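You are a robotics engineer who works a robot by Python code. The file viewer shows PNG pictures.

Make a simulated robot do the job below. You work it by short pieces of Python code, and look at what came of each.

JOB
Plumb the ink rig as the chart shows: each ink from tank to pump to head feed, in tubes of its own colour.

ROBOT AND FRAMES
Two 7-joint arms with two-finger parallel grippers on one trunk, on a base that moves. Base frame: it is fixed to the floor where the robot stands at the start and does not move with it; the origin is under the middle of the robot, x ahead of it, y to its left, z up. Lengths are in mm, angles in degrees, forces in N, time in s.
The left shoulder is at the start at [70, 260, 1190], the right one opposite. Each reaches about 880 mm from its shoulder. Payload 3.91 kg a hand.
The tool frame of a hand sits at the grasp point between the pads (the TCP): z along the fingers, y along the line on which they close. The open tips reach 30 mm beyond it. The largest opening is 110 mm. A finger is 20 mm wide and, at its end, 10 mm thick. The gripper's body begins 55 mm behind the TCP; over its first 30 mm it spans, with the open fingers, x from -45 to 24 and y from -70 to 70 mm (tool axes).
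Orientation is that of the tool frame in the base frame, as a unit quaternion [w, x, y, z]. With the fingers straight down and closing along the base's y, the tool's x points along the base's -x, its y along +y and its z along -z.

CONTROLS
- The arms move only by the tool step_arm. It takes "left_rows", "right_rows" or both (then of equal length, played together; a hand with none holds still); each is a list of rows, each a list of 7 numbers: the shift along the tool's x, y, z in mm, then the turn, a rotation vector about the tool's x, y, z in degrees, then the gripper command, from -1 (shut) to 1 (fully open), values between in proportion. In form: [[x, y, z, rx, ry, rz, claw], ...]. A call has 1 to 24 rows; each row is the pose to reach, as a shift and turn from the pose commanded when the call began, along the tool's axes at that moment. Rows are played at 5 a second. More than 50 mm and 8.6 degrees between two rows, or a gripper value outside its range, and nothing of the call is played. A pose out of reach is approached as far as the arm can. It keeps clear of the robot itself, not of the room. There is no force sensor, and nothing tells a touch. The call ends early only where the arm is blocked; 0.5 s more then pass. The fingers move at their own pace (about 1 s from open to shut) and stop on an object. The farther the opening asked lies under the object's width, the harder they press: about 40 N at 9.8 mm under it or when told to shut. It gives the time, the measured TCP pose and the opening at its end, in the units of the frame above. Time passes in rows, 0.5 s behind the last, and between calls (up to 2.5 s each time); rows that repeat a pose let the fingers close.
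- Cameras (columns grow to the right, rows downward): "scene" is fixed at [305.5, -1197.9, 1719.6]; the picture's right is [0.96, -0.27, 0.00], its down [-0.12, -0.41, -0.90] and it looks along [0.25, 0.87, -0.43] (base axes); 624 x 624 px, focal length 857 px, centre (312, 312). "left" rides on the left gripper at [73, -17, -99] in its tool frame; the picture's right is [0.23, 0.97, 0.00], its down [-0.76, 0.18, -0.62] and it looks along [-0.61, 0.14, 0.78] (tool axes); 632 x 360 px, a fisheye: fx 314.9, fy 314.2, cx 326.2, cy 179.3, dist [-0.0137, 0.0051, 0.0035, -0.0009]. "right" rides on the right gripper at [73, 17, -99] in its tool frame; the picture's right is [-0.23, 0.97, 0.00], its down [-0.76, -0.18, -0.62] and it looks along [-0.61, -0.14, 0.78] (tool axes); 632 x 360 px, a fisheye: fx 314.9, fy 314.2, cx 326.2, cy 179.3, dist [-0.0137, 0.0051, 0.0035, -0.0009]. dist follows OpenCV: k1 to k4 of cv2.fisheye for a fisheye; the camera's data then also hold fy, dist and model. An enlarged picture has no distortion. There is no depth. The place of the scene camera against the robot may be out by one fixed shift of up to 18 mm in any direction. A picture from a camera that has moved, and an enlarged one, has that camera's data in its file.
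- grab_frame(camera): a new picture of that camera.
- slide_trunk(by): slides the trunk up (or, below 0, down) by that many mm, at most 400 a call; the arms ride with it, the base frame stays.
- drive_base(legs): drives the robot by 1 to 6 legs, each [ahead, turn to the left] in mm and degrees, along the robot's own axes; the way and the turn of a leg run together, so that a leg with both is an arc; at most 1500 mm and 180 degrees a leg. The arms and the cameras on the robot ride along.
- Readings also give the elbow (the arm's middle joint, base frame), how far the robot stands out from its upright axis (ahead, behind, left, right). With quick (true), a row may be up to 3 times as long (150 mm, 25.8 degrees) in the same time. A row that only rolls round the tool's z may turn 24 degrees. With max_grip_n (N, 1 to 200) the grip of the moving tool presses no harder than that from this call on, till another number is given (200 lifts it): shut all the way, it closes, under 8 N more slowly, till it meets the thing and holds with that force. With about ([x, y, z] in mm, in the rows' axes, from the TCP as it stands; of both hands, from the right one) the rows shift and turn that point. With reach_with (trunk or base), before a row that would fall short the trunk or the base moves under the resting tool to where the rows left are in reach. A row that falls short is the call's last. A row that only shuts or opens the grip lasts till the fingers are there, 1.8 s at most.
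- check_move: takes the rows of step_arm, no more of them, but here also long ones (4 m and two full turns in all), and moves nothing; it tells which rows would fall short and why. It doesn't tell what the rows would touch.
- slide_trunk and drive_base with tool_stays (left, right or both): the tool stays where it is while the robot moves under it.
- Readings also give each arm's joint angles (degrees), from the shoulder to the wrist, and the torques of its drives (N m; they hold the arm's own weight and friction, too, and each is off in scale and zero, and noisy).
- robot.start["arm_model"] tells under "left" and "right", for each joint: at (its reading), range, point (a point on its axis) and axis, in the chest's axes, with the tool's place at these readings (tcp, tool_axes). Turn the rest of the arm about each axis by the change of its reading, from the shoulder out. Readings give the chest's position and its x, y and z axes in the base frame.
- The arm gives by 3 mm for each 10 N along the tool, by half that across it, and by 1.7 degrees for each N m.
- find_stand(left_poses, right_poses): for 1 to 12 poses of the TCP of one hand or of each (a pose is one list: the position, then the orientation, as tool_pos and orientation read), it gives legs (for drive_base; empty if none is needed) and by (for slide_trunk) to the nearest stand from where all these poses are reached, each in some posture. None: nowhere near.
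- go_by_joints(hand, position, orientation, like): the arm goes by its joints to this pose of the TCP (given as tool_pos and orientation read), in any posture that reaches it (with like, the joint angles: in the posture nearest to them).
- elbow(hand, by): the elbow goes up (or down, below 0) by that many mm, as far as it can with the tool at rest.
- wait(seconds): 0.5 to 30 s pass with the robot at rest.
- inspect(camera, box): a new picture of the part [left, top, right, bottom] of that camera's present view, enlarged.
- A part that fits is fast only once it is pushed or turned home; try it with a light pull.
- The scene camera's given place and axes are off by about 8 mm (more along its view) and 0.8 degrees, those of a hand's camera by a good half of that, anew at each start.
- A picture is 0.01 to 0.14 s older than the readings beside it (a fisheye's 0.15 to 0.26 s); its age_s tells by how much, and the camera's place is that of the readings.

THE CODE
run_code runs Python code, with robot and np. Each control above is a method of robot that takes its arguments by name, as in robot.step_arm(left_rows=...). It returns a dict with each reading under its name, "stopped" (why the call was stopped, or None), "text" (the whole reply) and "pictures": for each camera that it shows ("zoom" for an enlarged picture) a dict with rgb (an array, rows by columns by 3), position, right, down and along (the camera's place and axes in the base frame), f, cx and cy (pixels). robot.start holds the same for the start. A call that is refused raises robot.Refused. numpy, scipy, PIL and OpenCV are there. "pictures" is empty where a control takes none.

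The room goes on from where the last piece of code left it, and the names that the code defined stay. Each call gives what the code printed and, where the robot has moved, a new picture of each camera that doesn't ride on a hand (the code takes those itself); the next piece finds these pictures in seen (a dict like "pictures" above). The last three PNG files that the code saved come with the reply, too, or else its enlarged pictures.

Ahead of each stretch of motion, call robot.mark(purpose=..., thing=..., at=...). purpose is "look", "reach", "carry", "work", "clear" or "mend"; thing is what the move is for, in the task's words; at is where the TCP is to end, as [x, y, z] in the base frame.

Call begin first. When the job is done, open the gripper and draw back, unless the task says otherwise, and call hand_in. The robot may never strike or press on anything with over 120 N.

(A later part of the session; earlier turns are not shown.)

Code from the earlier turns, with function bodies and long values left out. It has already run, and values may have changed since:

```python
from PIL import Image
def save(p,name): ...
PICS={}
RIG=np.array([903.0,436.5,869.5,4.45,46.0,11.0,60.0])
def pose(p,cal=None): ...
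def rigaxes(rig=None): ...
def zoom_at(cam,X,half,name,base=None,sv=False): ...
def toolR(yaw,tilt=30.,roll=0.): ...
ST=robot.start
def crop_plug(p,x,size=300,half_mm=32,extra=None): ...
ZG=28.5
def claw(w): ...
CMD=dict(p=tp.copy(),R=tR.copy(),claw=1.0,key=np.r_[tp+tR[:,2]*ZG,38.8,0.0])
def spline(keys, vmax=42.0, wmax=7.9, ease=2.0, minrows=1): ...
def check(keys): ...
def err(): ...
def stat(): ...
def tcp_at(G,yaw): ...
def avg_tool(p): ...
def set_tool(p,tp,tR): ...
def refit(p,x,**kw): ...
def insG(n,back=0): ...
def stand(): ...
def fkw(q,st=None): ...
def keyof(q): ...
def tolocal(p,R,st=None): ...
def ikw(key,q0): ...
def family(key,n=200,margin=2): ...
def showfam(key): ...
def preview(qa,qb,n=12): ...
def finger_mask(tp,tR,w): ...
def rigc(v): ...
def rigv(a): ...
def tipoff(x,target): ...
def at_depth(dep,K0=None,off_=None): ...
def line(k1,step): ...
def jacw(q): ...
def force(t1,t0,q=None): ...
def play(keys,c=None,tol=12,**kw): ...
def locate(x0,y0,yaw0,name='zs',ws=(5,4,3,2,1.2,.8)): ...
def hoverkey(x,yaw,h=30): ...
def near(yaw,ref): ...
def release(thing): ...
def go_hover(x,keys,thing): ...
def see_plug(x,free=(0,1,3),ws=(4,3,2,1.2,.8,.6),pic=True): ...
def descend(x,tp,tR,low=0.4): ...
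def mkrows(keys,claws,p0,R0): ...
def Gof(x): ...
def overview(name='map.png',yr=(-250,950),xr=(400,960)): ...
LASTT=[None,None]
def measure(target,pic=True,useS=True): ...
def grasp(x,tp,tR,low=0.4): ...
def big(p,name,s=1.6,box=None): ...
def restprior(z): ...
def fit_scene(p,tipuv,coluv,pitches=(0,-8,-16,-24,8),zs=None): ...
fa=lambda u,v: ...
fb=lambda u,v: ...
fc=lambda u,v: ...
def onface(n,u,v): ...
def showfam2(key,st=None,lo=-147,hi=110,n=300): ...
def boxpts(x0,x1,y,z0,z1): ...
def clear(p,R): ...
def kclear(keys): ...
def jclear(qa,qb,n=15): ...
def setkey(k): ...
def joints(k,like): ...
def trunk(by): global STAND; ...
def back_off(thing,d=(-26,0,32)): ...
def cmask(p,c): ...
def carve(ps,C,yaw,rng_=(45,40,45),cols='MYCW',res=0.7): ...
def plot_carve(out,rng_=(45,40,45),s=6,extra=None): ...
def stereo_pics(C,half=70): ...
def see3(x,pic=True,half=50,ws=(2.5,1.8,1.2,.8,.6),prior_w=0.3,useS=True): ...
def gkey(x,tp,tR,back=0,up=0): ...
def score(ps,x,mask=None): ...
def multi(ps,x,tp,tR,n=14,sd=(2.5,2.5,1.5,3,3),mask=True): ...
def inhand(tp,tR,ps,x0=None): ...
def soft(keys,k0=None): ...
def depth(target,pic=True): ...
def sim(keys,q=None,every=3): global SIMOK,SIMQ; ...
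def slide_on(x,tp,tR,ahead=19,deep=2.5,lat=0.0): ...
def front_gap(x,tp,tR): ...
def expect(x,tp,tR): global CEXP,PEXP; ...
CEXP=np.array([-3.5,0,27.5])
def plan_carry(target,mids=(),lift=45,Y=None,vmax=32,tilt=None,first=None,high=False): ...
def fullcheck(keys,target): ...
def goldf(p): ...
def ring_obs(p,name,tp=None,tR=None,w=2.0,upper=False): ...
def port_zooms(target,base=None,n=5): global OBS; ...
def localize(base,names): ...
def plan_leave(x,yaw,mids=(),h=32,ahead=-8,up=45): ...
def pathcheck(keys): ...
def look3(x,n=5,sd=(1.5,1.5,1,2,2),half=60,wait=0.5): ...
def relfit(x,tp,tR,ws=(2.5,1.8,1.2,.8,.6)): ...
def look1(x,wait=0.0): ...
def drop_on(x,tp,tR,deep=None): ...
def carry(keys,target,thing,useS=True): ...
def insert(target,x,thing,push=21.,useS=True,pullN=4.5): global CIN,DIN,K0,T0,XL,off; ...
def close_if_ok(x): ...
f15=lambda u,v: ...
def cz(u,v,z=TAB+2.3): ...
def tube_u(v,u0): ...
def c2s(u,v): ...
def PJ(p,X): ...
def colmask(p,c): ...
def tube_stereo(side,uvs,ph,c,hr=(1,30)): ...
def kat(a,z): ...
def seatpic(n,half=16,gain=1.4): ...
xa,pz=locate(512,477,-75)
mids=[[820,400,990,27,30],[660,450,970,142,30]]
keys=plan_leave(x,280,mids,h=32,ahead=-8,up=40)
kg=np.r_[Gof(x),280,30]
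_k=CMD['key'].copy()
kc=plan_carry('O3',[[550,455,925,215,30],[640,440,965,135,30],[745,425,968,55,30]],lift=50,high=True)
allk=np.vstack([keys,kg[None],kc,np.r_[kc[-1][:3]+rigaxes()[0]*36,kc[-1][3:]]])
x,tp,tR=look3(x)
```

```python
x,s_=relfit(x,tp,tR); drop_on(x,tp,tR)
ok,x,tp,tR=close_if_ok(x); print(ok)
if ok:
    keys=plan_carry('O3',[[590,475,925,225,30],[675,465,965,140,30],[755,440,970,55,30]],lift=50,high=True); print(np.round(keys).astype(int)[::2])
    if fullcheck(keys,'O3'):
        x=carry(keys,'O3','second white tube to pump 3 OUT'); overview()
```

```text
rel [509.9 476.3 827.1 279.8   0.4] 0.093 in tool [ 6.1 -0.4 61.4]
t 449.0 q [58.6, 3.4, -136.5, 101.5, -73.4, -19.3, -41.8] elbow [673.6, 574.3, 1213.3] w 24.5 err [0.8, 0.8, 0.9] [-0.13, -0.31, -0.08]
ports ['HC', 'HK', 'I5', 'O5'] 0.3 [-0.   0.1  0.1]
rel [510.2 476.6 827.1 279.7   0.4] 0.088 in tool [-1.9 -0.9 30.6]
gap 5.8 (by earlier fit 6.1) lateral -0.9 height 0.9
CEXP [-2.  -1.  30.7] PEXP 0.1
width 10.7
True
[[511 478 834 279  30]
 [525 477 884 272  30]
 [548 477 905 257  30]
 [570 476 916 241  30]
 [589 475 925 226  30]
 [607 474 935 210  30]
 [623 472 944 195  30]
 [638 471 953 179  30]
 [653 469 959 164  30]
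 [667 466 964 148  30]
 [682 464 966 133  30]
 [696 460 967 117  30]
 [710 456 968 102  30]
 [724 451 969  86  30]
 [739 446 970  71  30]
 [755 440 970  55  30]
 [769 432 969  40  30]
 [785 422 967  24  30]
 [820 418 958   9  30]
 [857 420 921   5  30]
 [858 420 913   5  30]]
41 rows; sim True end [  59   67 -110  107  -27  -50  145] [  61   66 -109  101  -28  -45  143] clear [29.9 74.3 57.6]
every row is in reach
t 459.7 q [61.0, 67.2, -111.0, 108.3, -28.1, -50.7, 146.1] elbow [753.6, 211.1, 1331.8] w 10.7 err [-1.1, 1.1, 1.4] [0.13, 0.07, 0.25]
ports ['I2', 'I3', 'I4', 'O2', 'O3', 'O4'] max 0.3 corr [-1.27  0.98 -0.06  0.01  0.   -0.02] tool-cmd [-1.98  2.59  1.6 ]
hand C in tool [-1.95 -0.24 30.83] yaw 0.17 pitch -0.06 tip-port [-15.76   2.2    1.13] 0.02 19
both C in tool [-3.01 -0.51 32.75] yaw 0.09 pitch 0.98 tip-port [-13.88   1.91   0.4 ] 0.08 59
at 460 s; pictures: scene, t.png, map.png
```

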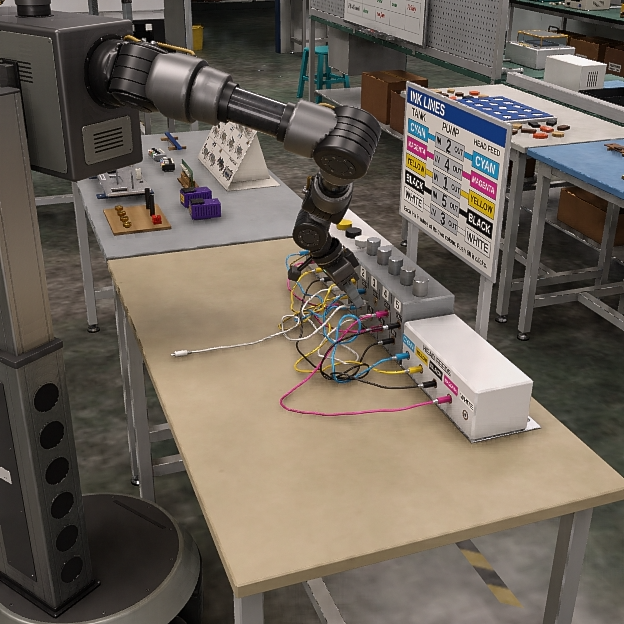

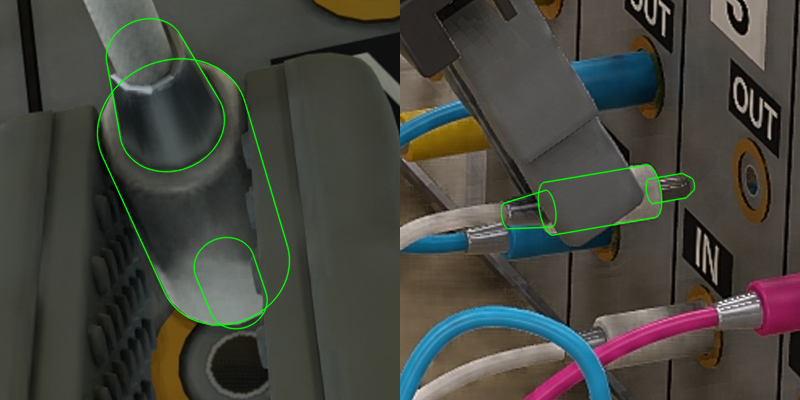

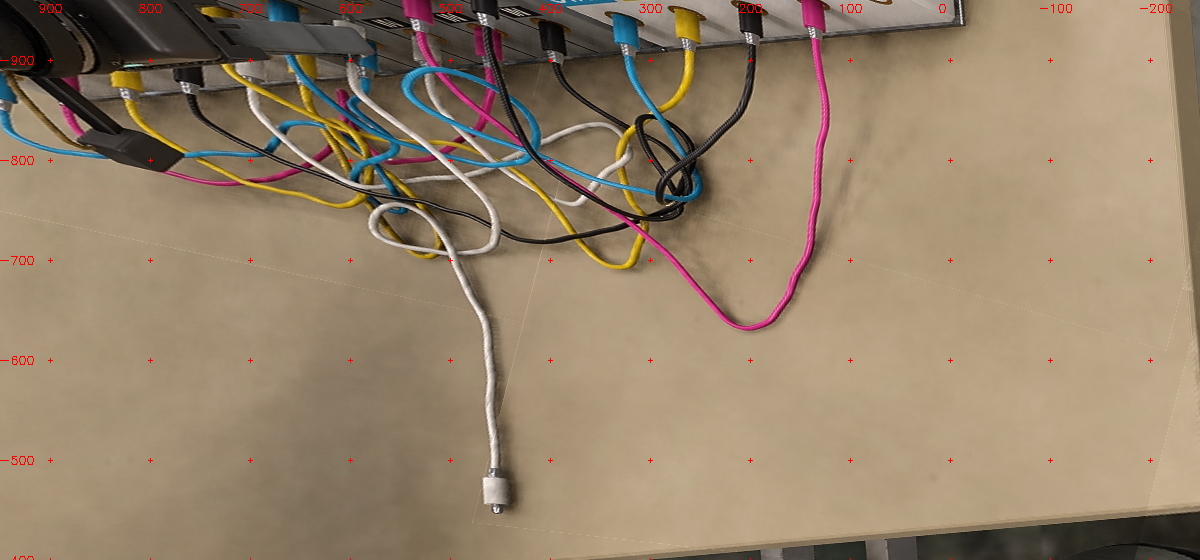

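```python
print(insert('O3',x,'second white tube into pump 3 OUT',pullN=6.5))
Image.fromarray(seatpic('O3')).save('a.png')
a=zoom_at('scene',[700,470,850],70,'zc'); big(a,'c.png',1.8)
```

```text
at mouth [-3.6, 0.44, -0.12] pitch 1.0 5 0.2
tip-port [10.4  -0.19 -0.6 ] pitch -0.41 | F [18.25 -1.86  1.15] ports 3 0.3
tip-port [10.19 -0.22 -0.04] pitch 1.21 | F [-5.56  0.16  4.62] ports 3 0.3
True
at 463 s; pictures: scene, t.png, a.png, c.png
```

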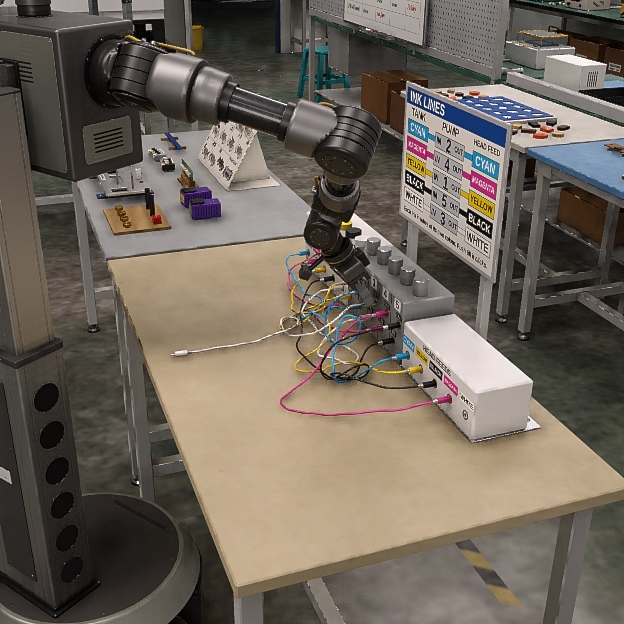

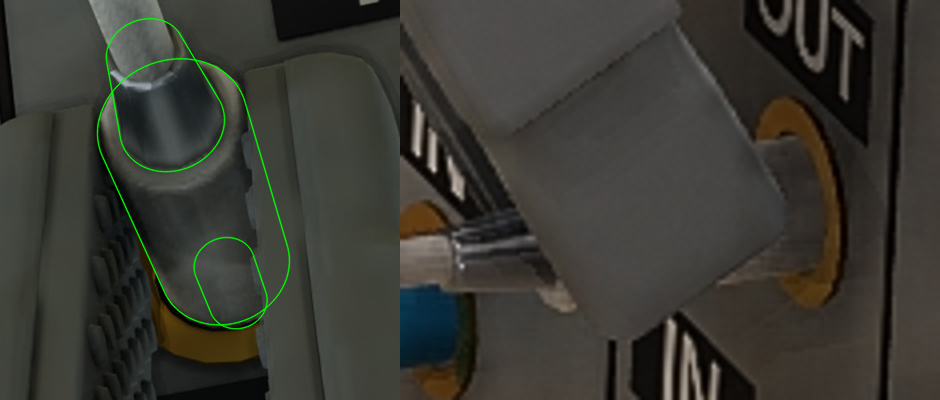

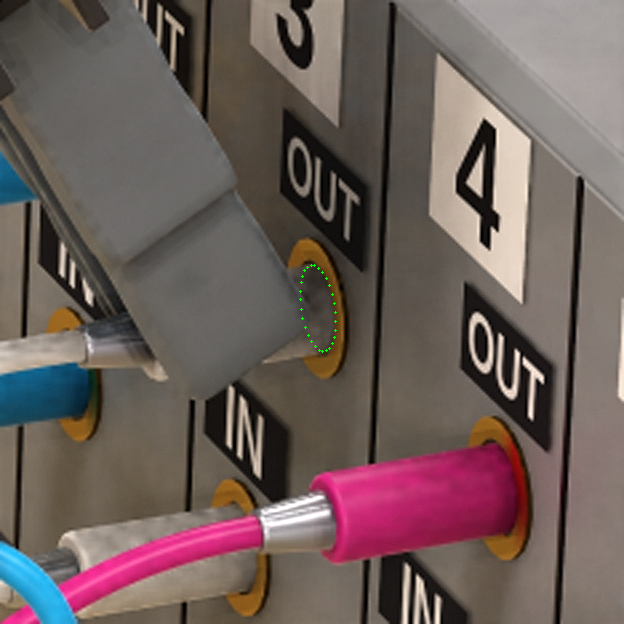

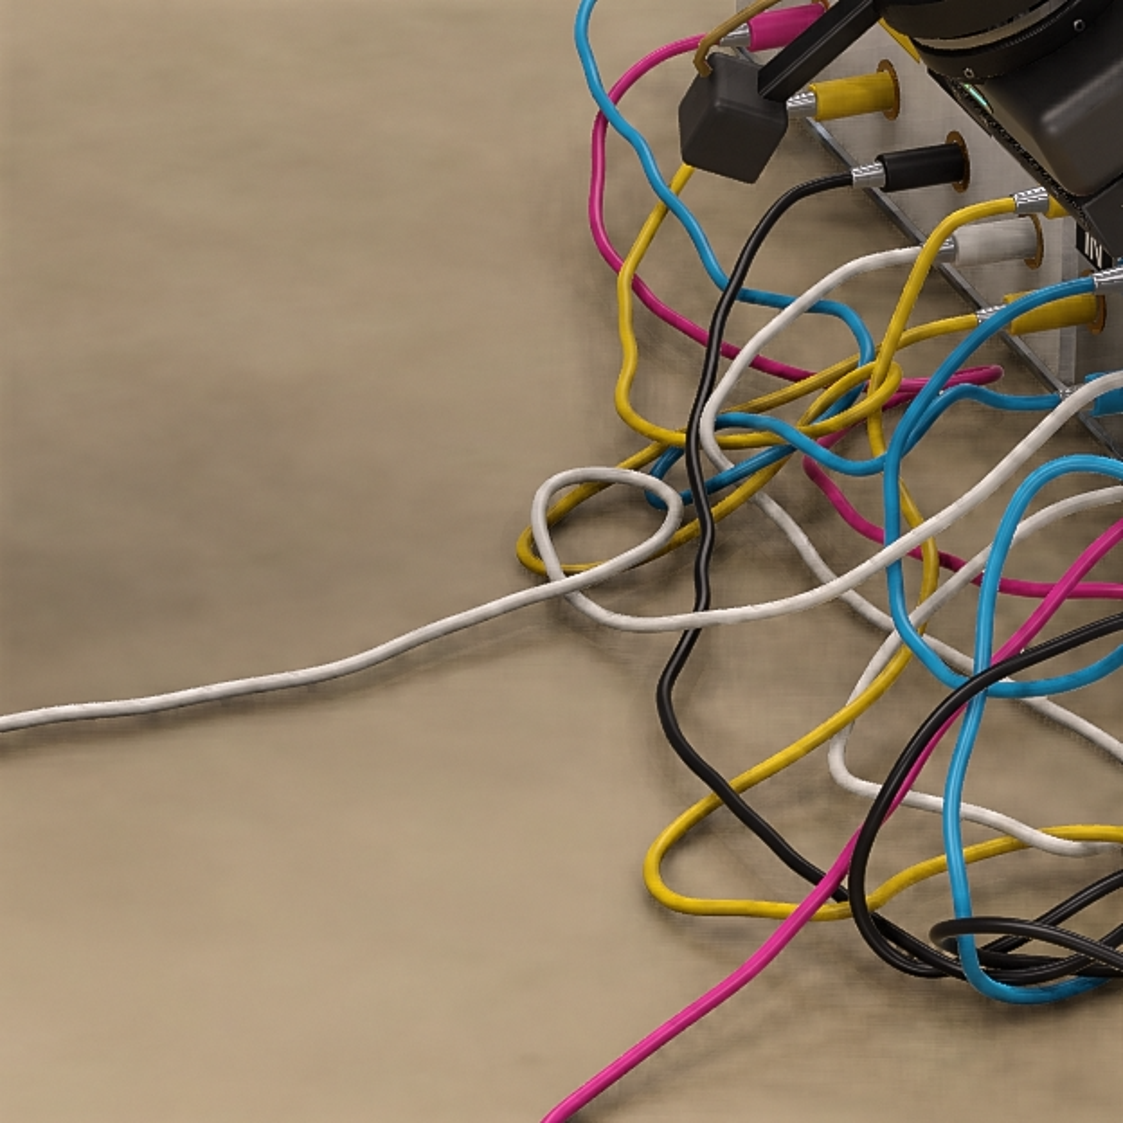

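```python
WOPEN=25
x,pz=locate(468,452,180); x[3]%=360
keys=plan_leave(x,x[3],[[800,425,990,25,30],[640,440,965,100,30]],h=32,ahead=-8,up=40)
print(np.round(keys).astype(int)[::2])
Image.fromarray(crop_plug(pz,x,450,45)).save('t.png')
kg=np.r_[Gof(x),x[3],30]; _k=CMD['key'].copy(); CMD['key']=kg
MID=[[545,355,945,135,30],[665,200,965,78,30],[775,70,940,30,30]]
kc=plan_carry('HW',MID,lift=50,high=True); CMD['key']=_k
allk=np.vstack([keys,kg[None],kc,np.r_[kc[-1][:3]+rigaxes()[0]*36,kc[-1][3:]]])
sim(allk,every=0); print(SIMOK); print(np.round(np.array(SIMQ)[::5]).astype(int),np.round(SIMQ[-1])); print(check(allk)); print(kclear(allk)[3:].min(0))
```

```text
plug [468.1 450.  826.4 185.9   0. ] 0.26 89
[[877 420 922   5  30]
 [839 420 974  10  30]
 [800 425 990  25  30]
 [763 429 989  40  30]
 [730 432 985  56  30]
 [700 435 979  71  30]
 [669 438 972  86  30]
 [637 440 964 102  30]
 [595 443 955 117  30]
 [549 446 944 132  30]
 [508 449 929 148  30]
 [482 451 910 163  30]
 [478 451 882 178  30]
 [478 451 859 186  30]]
True
[[  62   68 -109  105  -29  -47  145]
 [  61   82 -111  128  -16  -47  109]
 [  55   86 -115  130   -4  -28   66]
 [  55   82 -116  128  -15  -15   39]
 [  54   66 -119  130  -27  -19   19]
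 [  55   46 -123  117  -40  -15    1]
 [  54   46 -123  116  -39  -16    1]
 [  54   79 -122  128  -25  -11    8]
 [  49   99 -126  120   -3    5   20]
 [  54  105 -139  105   17   13   52]
 [  46   94 -147   85   40    2  101]
 [  33   75 -144   52   37   -2  149]] [  29.   70. -141.   38.   36.    4.  157.]
every row is in reach
[ 0.  16.8  0. ]
at 463 s; pictures: scene, t.png
```

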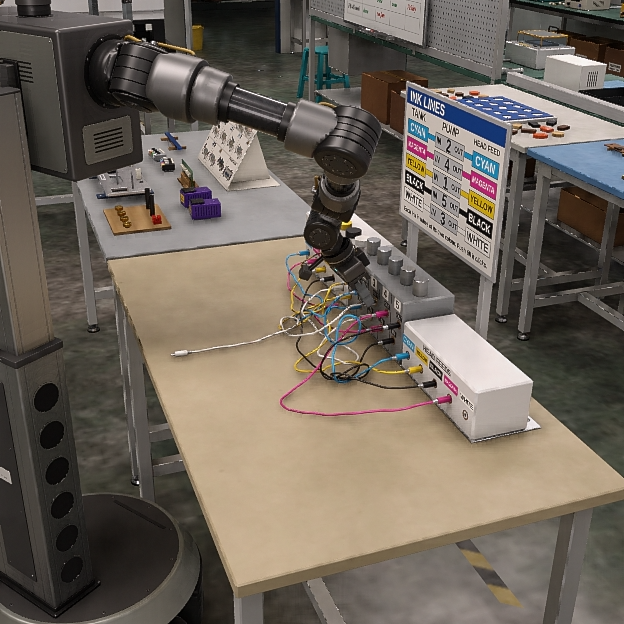

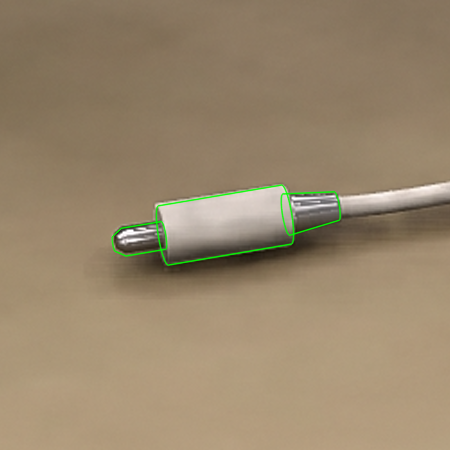

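```python
release('second white tube, seated in pump 3 OUT'); go_hover(x,keys,'second white tube, second plug'); x,tp,tR=look3(x,n=10,sd=(1.5,2,1,4,4))
```

```text
t 471.3 q [55.3, 44.6, -123.7, 115.7, -40.4, -14.9, 0.7] elbow [763.3, 328.2, 1251.5] w 24.8 err [-1.9, 0.7, 0.5] [-0.03, 0.19, -0.22]
ports [] 0 [0. 0. 0.]
0.226 [467.5 448.6 827.5 184.7   0.4] in tool [ 8.6  3.  61.5]
0.227 [467.5 448.6 827.5 184.6   0.4] in tool [ 8.6  3.  61.5]
0.227 [467.5 448.6 827.5 184.6   0.3] in tool [ 8.6  3.  61.5]
at 472 s; pictures: scene, t.png
```

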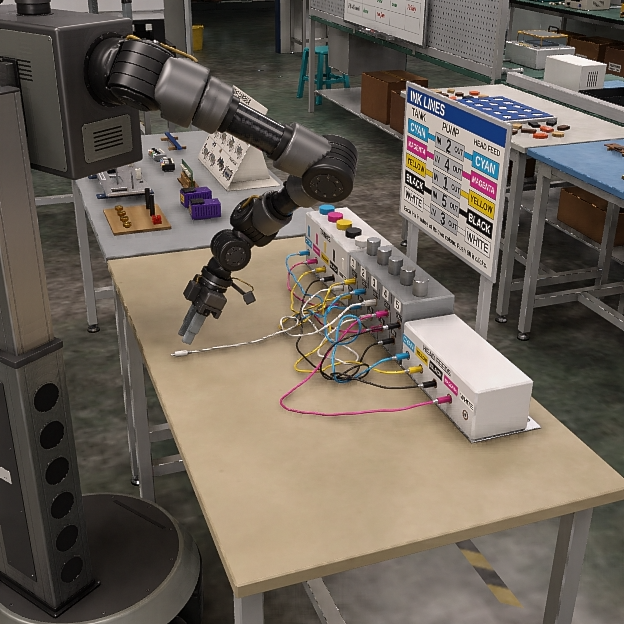

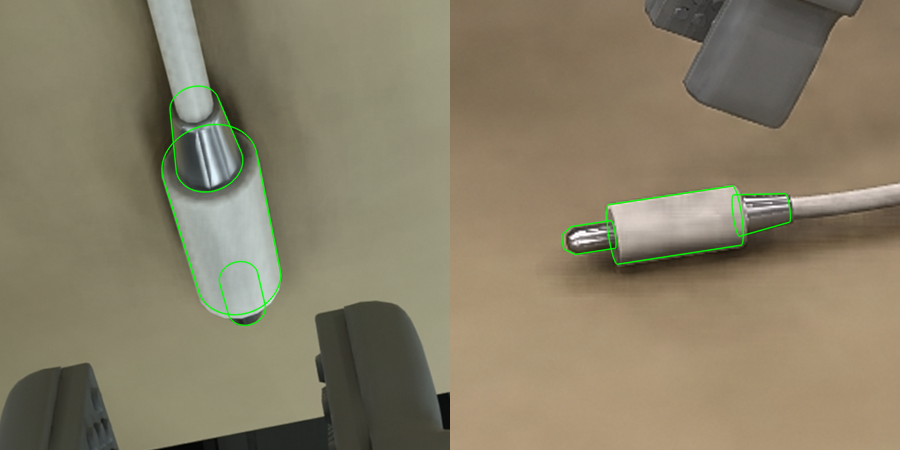

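```python
x[2]=826.9; x[4]=0
x,s_=relfit(x,tp,tR); drop_on(x,tp,tR)
ok,x,tp,tR=close_if_ok(x); print(ok)
if ok:
    keys=plan_carry('HW',MID,lift=50,high=True)
    if fullcheck(keys,'HW'):
        k0=CMD['key'].copy(); ka=np.array(soft(spline([k0,k0+[6,-8,50,-5,0],MID[0],MID[1],[745,105,948,42,30]],vmax=32)))
        robot.mark(purpose='carry',thing='second white tube to the white head feed',at=tcp_at(insG('HW'),RIG[3])); play(ka); stat()
        a=zoom_at('scene',[760,280,860],85,'zc'); big(a,'c.png',1.8)
```

```text
rel [465.5 448.6 826.9 184.8   0. ] 0.182 in tool [ 7.1  2.7 63.1]
t 472.8 q [50.7, 42.8, -123.3, 109.9, -37.0, -14.5, -2.3] elbow [747.1, 332.9, 1227.7] w 24.8 err [0.2, 3.3, 1.6] [-0.07, 0.16, -0.11]
ports [] 0 [0. 0. 0.]
rel [469.5 448.6 826.9 184.3   0. ] 0.106 in tool [-0.3  1.5 28.5]
gap 3.3 (by earlier fit 7.4) lateral 1.5 height -0.1
NOT closed
False
at 473 s; pictures: scene, t.png
```

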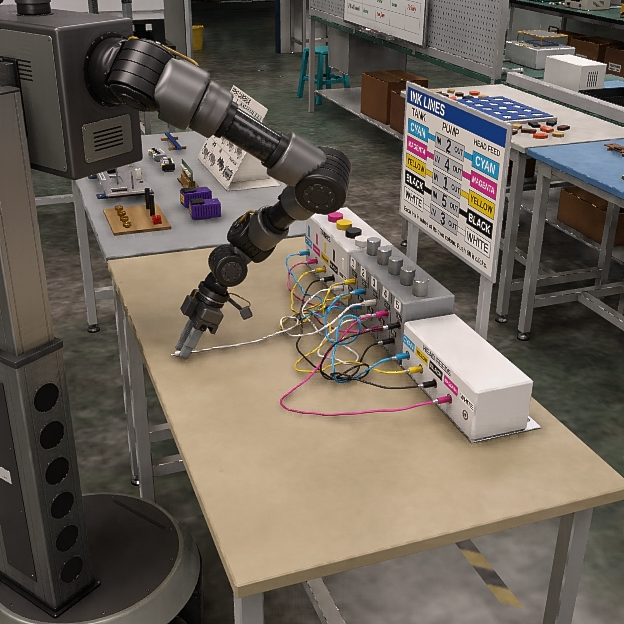

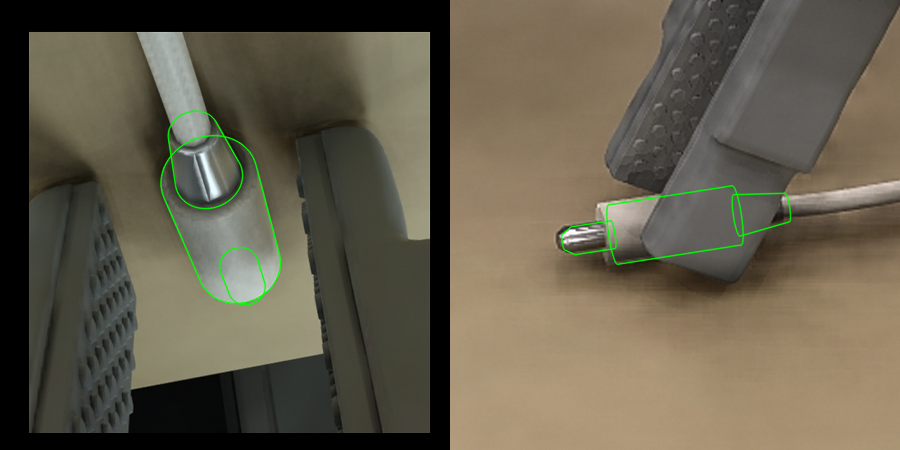

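```python
p=PICS['hand']; o,_R=pose(p); ray=x[:3]-o; ray/=np.linalg.norm(ray); xm=x.copy(); xm[:3]+=ray*2.4; print(front_gap(xm,tp,tR)); expect(xm,tp,tR)
play([CMD['key']],-1.0); print('width',ST['right_width'])
if 9.5<ST['right_width']<12.5:
    keys=plan_carry('HW',MID,lift=50,high=True)
    if fullcheck(keys,'HW'):
        k0=CMD['key'].copy(); ka=np.array(soft(spline([k0,k0+[6,-8,50,-5,0],MID[0],MID[1],[745,105,948,42,30]],vmax=32)))
        robot.mark(purpose='carry',thing='second white tube to the white head feed',at=tcp_at(insG('HW'),RIG[3])); play(ka); stat()
        a=zoom_at('scene',[760,280,860],85,'zc'); big(a,'c.png',1.8)
```

```text
5.444301111298469
CEXP [-1.5  1.3 30.6] PEXP -0.2
width 10.9
29 rows; sim True end [  31   73 -143   49   38   -2  151] [  29   70 -141   38   36    4  157] clear [29.4 56.2 39.4]
every row is in reach
t 478.9 q [24.0, 95.5, -126.9, 93.2, 42.9, 4.7, 85.5] elbow [650.4, 70.9, 1430.3] w 10.8 err [-0.5, 0.4, 1.0] [0.06, -0.16, 0.11]
at 479 s; pictures: scene, c.png
```

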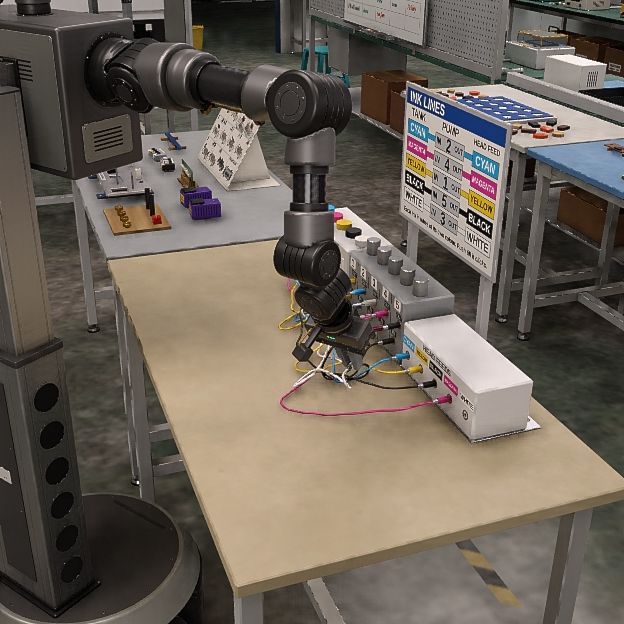

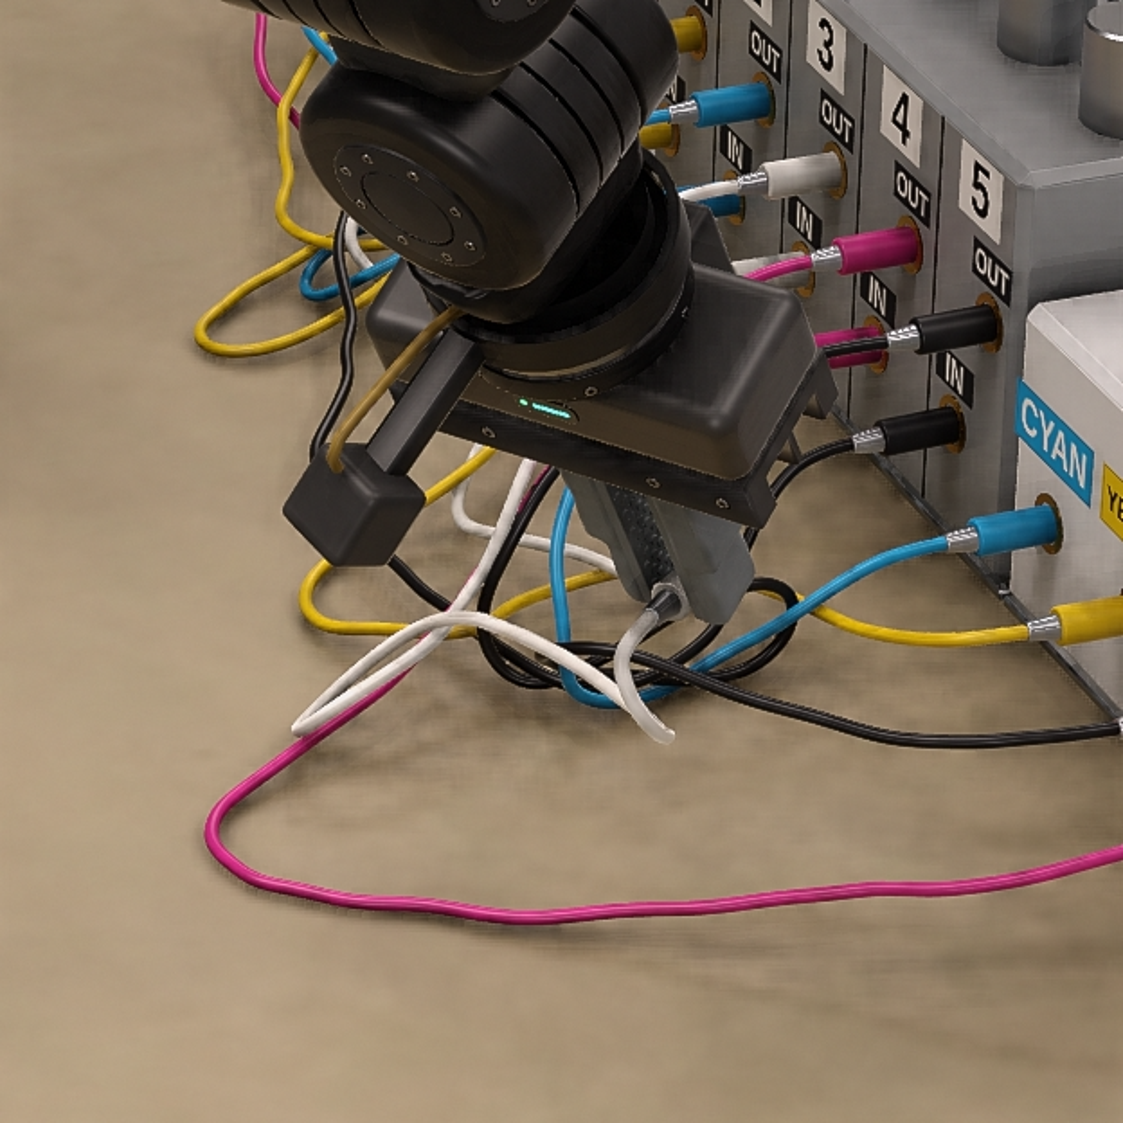

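```python
k0=CMD['key'].copy(); tl=30.; Y=RIG[3]
R=toolR(Y,tl); dl=R@(CEXP*[1,0,1]-[0,0,ZG])-rigaxes()[0]*1.5+rigv([0,1.5,0.3])
tail=[[*(insG('HW',90)+rigv([0,14,35])-dl),Y+10,tl],[*(insG('HW',46)+rigv([0,0,6])-dl),Y,tl],[*(insG('HW',24)-dl),Y,tl]]
keys=np.array(soft(spline([k0,*tail],vmax=24)))
if fullcheck(keys,'HW'):
    x=carry(keys,'HW','second white tube to the white head feed'); a=zoom_at('scene',[790,230,860],85,'zc'); big(a,'c.png',1.8)
```

```text
12 rows; sim True end [  23   75 -127   50   33    2  144] [  23   72 -125   40   31    8  148] clear [29.4 56.2 39.4]
every row is in reach
t 482.2 q [16.5, 76.2, -114.7, 50.5, 29.7, 4.1, 138.8] elbow [671.2, 113.9, 1311.8] w 10.9 err [1.4, 0.0, -1.0] [-0.09, 0.17, 0.19]
ports ['HK', 'HM', 'HW', 'HY'] max 0.2 corr [-0.46  0.64  0.08  0.03  0.    0.01] tool-cmd [ 0.38  1.4  -0.14]
hand C in tool [-1.16 -0.3  30.2 ] yaw 0.17 pitch 2.43 tip-port [-14.09  -0.32   0.61] 0.05 25
both C in tool [-0.88 -0.24 29.69] yaw 0.12 pitch 2.0 tip-port [-14.58  -0.29   0.75] 0.06 44
at 482 s; pictures: scene, t.png, c.png
```

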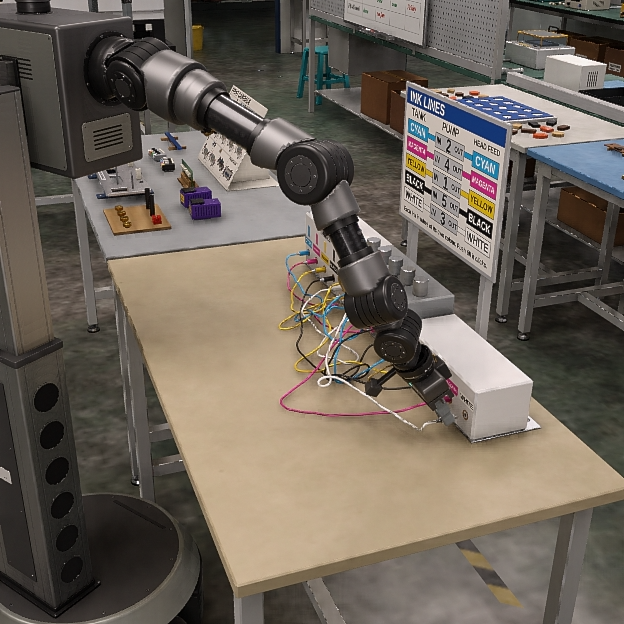

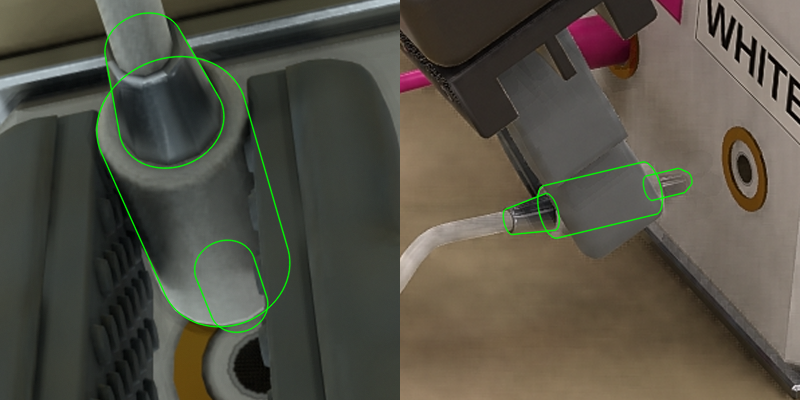

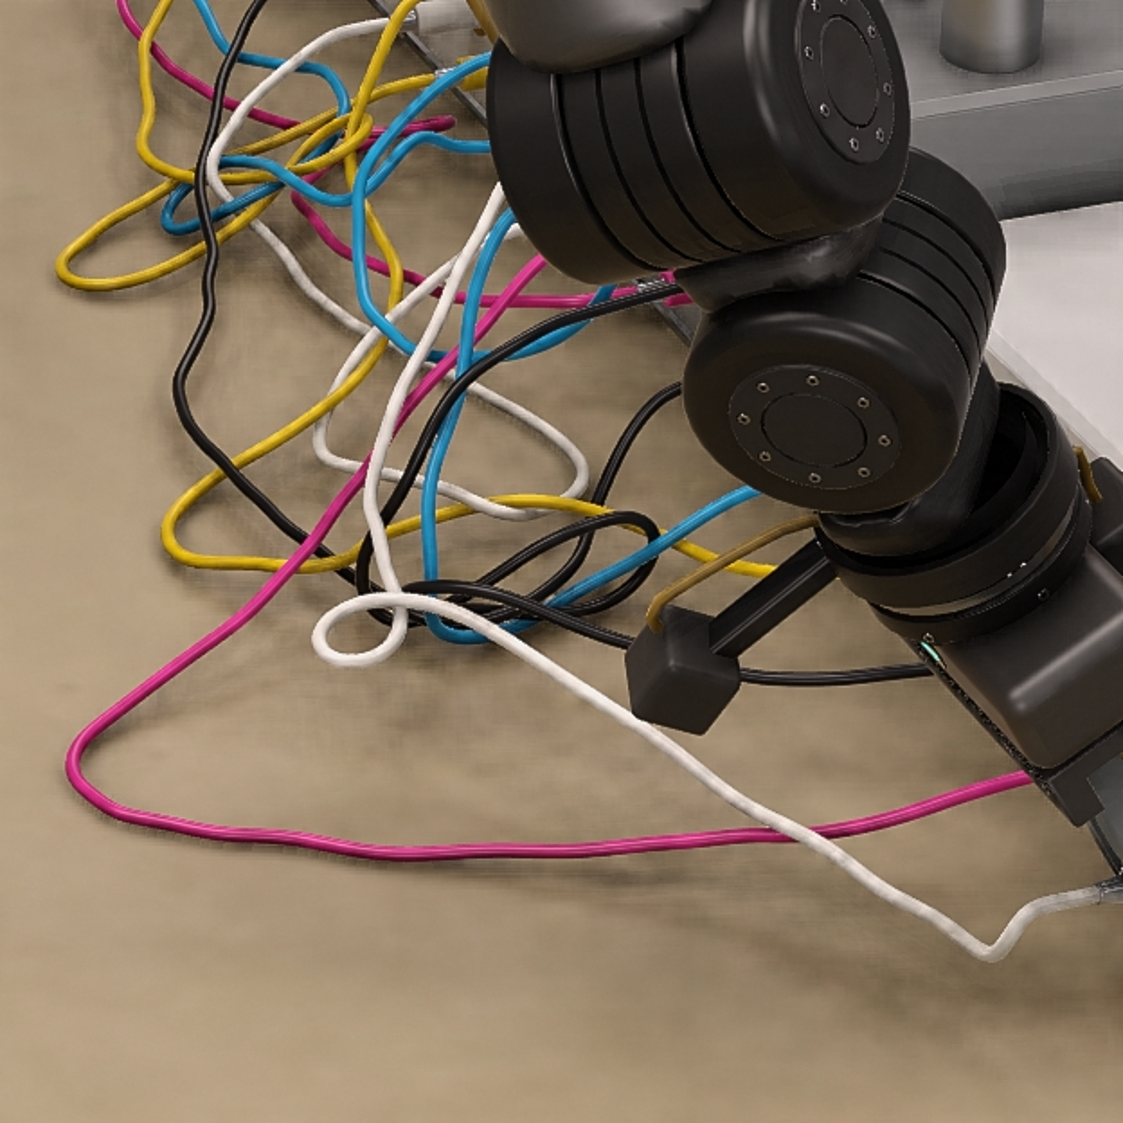

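```python
xh,tp,tR,_=measure('HW',useS=False); p,zs=PICS['hand'],PICS['side']
o,_R=pose(p); ray=xh[:3]-o; ray/=np.linalg.norm(ray)
ims=[]
zz=zoom_at('scene',xh[:3],20,'zz')
for s in (-0.5,0.7,2):
    xx=xh.copy(); xx[:3]+=ray*s; ims.append(crop_plug(zz,xx,450,28)); print(s,tipoff(xx,'HW'),(xx[:3]-tp)@tR)
Image.fromarray(np.hstack(ims)).save('t.png'); save(zz,'a.png')
```

```text
ports ['HK', 'HM', 'HW', 'HY'] max 0.2 corr [-0.46  0.64  0.08  0.03  0.    0.01] tool-cmd [ 0.37  1.4  -0.14]
hand C in tool [-1.16 -0.29 30.2 ] yaw 0.17 pitch 2.43 tip-port [-14.1   -0.32   0.62] 0.05 25
both C in tool [-1.16 -0.29 30.2 ] yaw 0.17 pitch 2.43 tip-port [-14.1   -0.32   0.62] 0.05 25
-0.5 [-14.5  -0.3   0.9] [-0.9 -0.2 29.8]
0.7 [-13.5  -0.4   0.3] [-1.5 -0.4 30.8]
2 [-12.4  -0.5  -0.3] [-2.2 -0.5 31.9]
at 482 s; pictures: t.png, a.png
```

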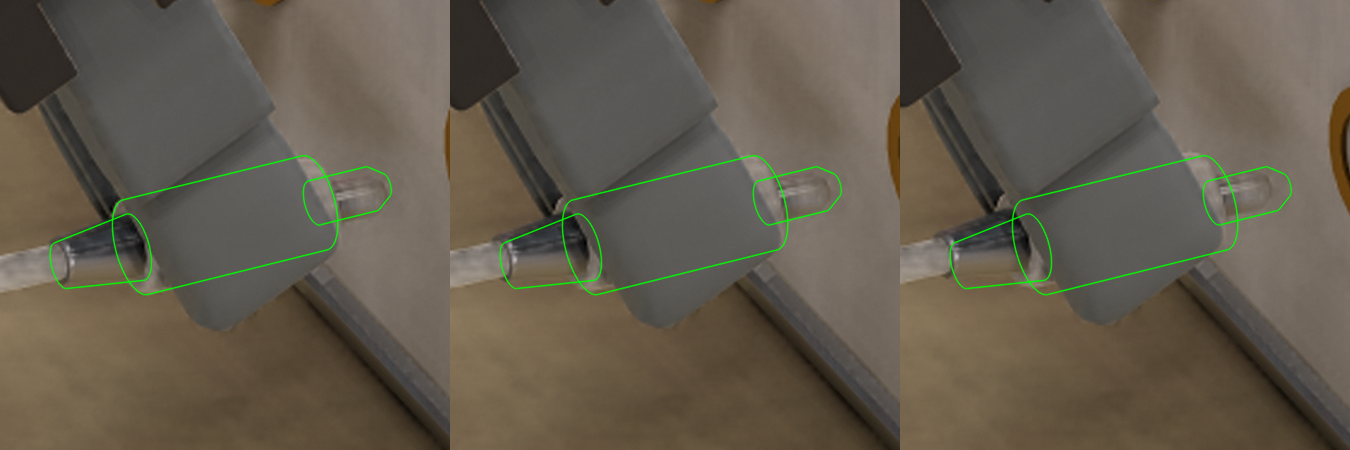

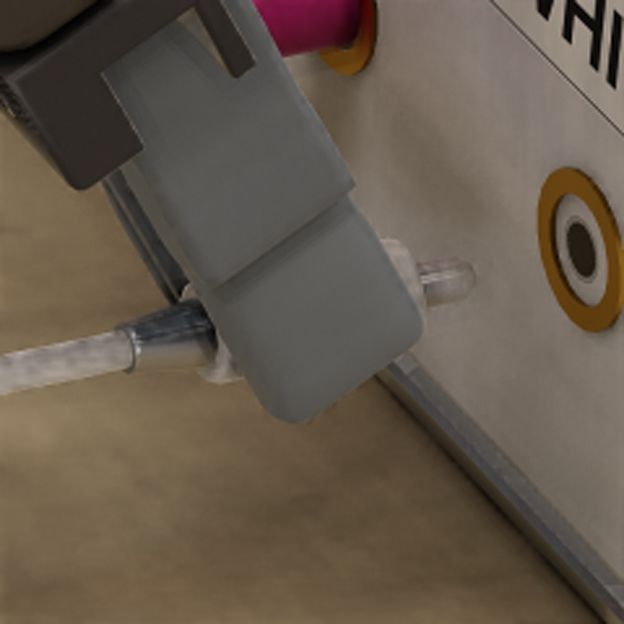

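```python
x=xh.copy(); x[:3]+=ray*-0.6; x[4]=1.0; LASTT[:]=[tp,tR]; print(tipoff(x,'HW'),front_gap(x,tp,tR))
print(insert('HW',x,'second white tube into the white head feed',pullN=6.5))
Image.fromarray(seatpic('HW')).save('a.png')
```

```text
[-14.6  -0.3   0.3] 4.337094499440866
at mouth [-4.01, 0.08, 0.98] pitch 1.0 3 0.2
tip-port [9.55 0.19 0.43] pitch -0.20 | F [16.57  0.95  1.6 ] ports 3 0.2
tip-port [9.84 0.35 0.42] pitch 1.30 | F [-1.18  3.3  -1.64] ports 3 0.2
True
at 486 s; pictures: scene, t.png, a.png
```

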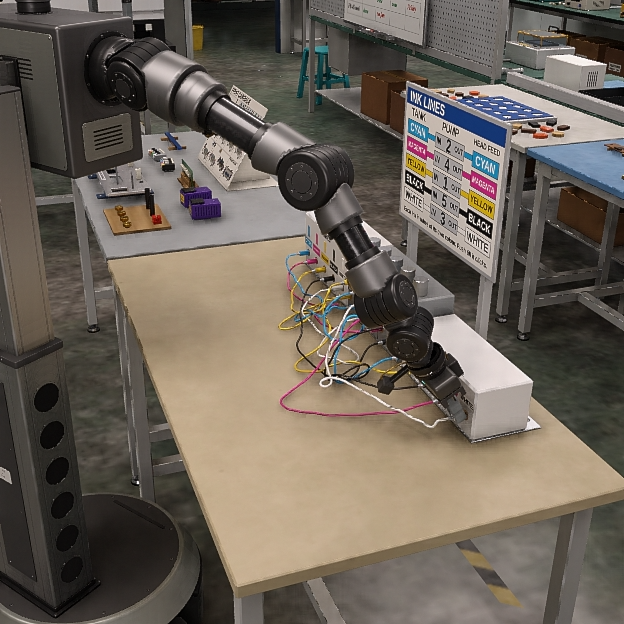

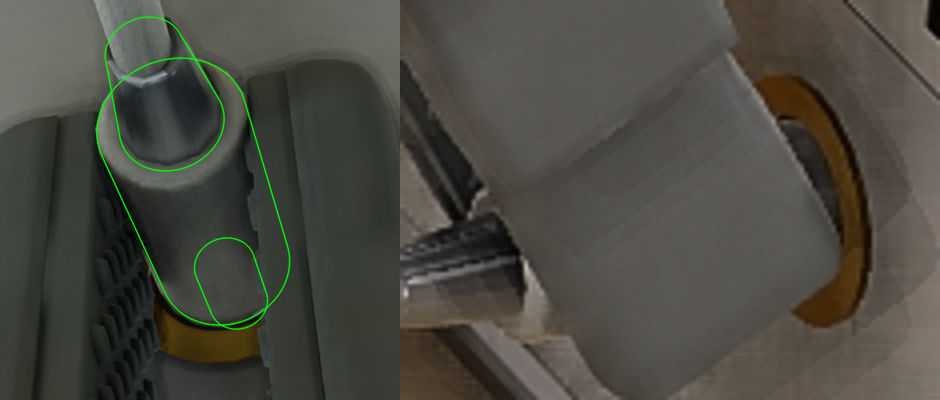

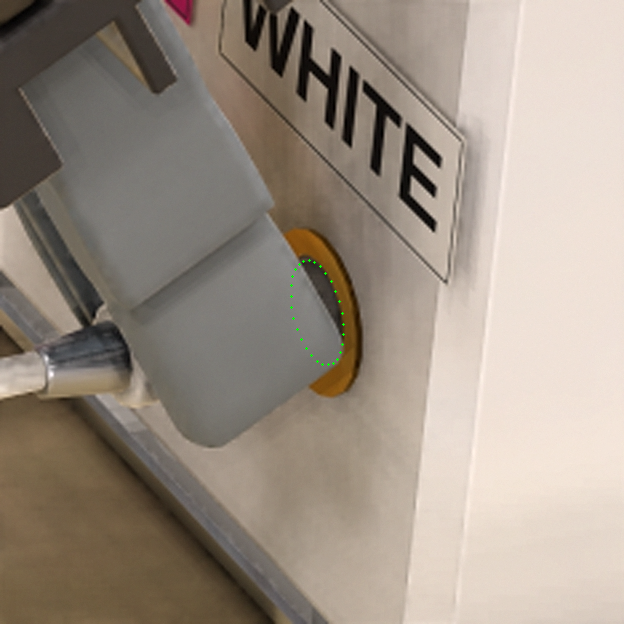

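```python
cur=rigc(CMD['key'][:3]-at_depth(0)[:3])[0]; print(cur)
play([at_depth(cur-1.0),at_depth(cur-1.8)],tol=18); d=depth('HW')
Image.fromarray(seatpic('HW')).save('a.png')
```

```text
7.7857142857142545
tip-port [9.33 0.22 0.67] pitch 1.42 | F [-3.42  3.16  0.63] ports 3 0.2
at 486 s; pictures: scene, t.png, a.png
```

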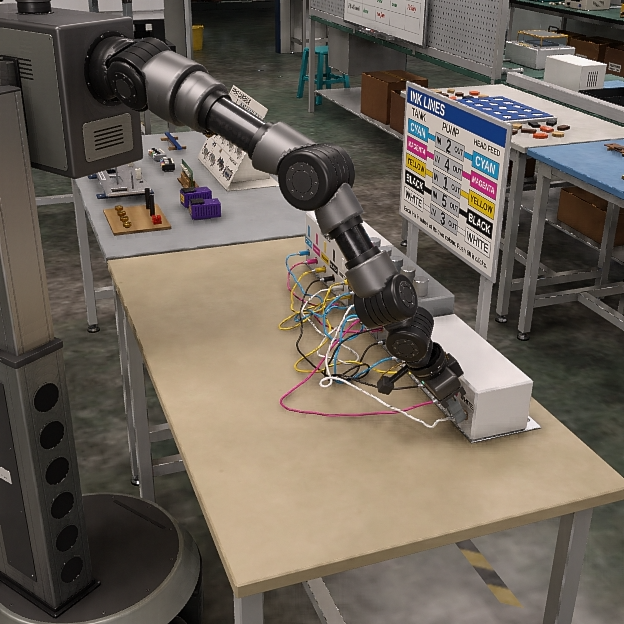

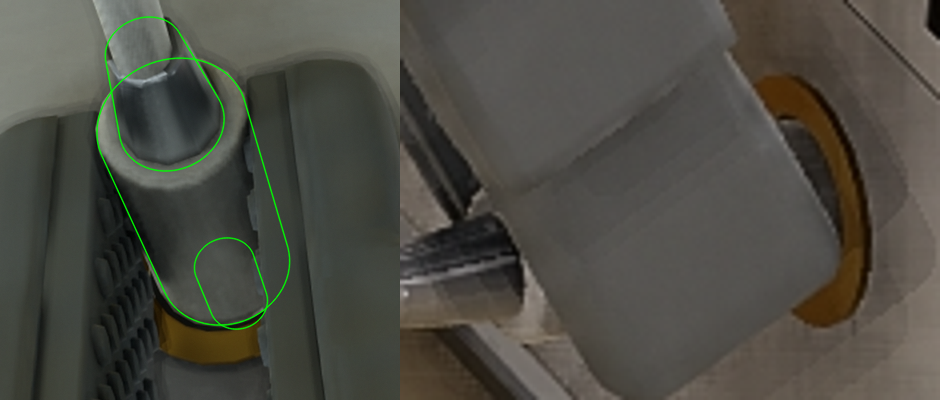

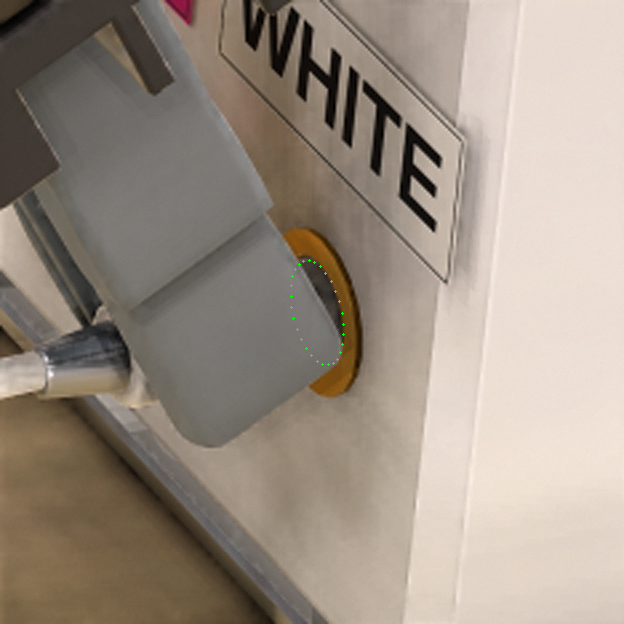

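```python
k0=CMD['key'].copy(); k0[:3]+=rigv([3,0,0]); k1=k0.copy(); k1[:3]+=rigv([-20,0,42])
kend=np.r_[540,230,1050,45,18]
keys=np.array(soft(spline([k0,k1,[820,30,985,10,28],[680,110,1040,25,22],kend],vmax=40))); print(np.round(keys).astype(int))
if pathcheck(keys):
    robot.mark(purpose='clear',thing='second white tube, seated in the head feed',at=tcp_at(kend[:3],45))
    play([k0],claw(WOPEN))
    play(keys,[claw(WOPEN)]*4+[1.0]*(len(keys)-4)); stat()
    overview()
```

```text
[[ 916   14  874    5   30]
 [ 903   13  901    5   30]
 [ 880   15  932    6   30]
 [ 853   21  960    7   29]
 [ 822   29  984   10   28]
 [ 789   42 1002   13   27]
 [ 757   59 1017   16   25]
 [ 725   80 1030   20   24]
 [ 692  102 1038   24   22]
 [ 660  125 1042   28   21]
 [ 628  149 1046   32   20]
 [ 598  175 1048   36   19]
 [ 568  202 1049   40   19]
 [ 547  223 1050   44   18]
 [ 540  230 1050   45   18]
 [ 540  230 1050   45   18]]
16 rows; sim False [  59  128 -145  144    5  -23   51] clear [ 75.9 150.7 133.7]
right hand would fall short: row 14, 15, 16 (row 14: joint 4 at its end (1 is at the shoulder); short by 16.0 mm and 2.0 degrees; the last pose is in reach with the trunk moved by -400.0 mm; with reach_with the robot looks for a place from which the rows are in reach)
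at 486 s; pictures: scene
```

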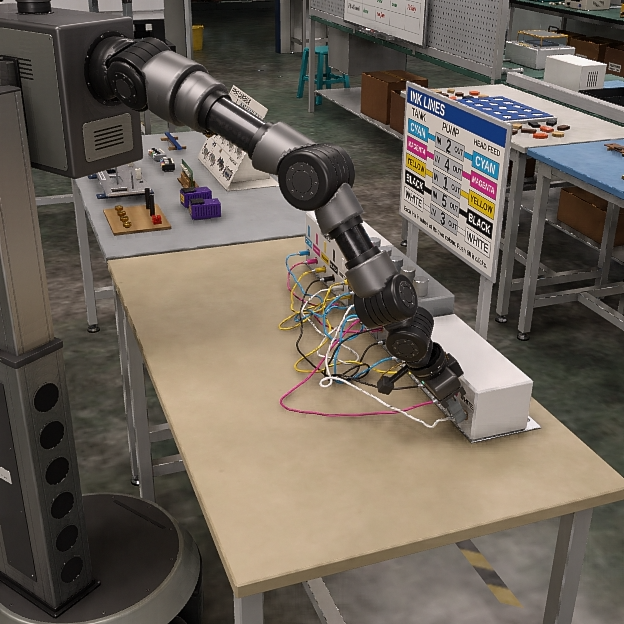

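```python
kend=np.r_[560,-20,1000,30,24]
keys=np.array(soft(spline([k0,k1,[820,12,975,9,29],[690,-5,1000,19,26],kend],vmax=40))); print(np.round(keys).astype(int))
if pathcheck(keys):
    robot.mark(purpose='clear',thing='second white tube, seated in the head feed',at=tcp_at(kend[:3],30))
    play([k0],claw(WOPEN))
    play(keys,[claw(WOPEN)]*4+[1.0]*(len(keys)-4)); stat()
    overview()
```

```text
[[ 916   14  874    5   30]
 [ 904   13  899    5   30]
 [ 881   12  930    5   30]
 [ 854   12  955    7   30]
 [ 821   12  974    9   29]
 [ 785    9  986   11   28]
 [ 749    4  994   14   27]
 [ 711   -2  999   17   26]
 [ 674   -7 1000   20   26]
 [ 636  -11 1000   23   25]
 [ 598  -16 1000   27   24]
 [ 569  -19 1000   29   24]
 [ 560  -20 1000   30   24]
 [ 560  -20 1000   30   24]]
14 rows; sim True [-58  83 -92  88  84  -4  93] clear [ 74.  145.7 128.8]
every row is in reach
t 491.0 q [-56.2, 82.5, -94.0, 86.9, 84.5, -4.5, 93.8] elbow [607.6, 48.8, 1390.4] w 109.4 err [0.1, -2.4, 0.1] [0.19, -0.08, -0.11]
at 491 s; pictures: scene, map.png
```

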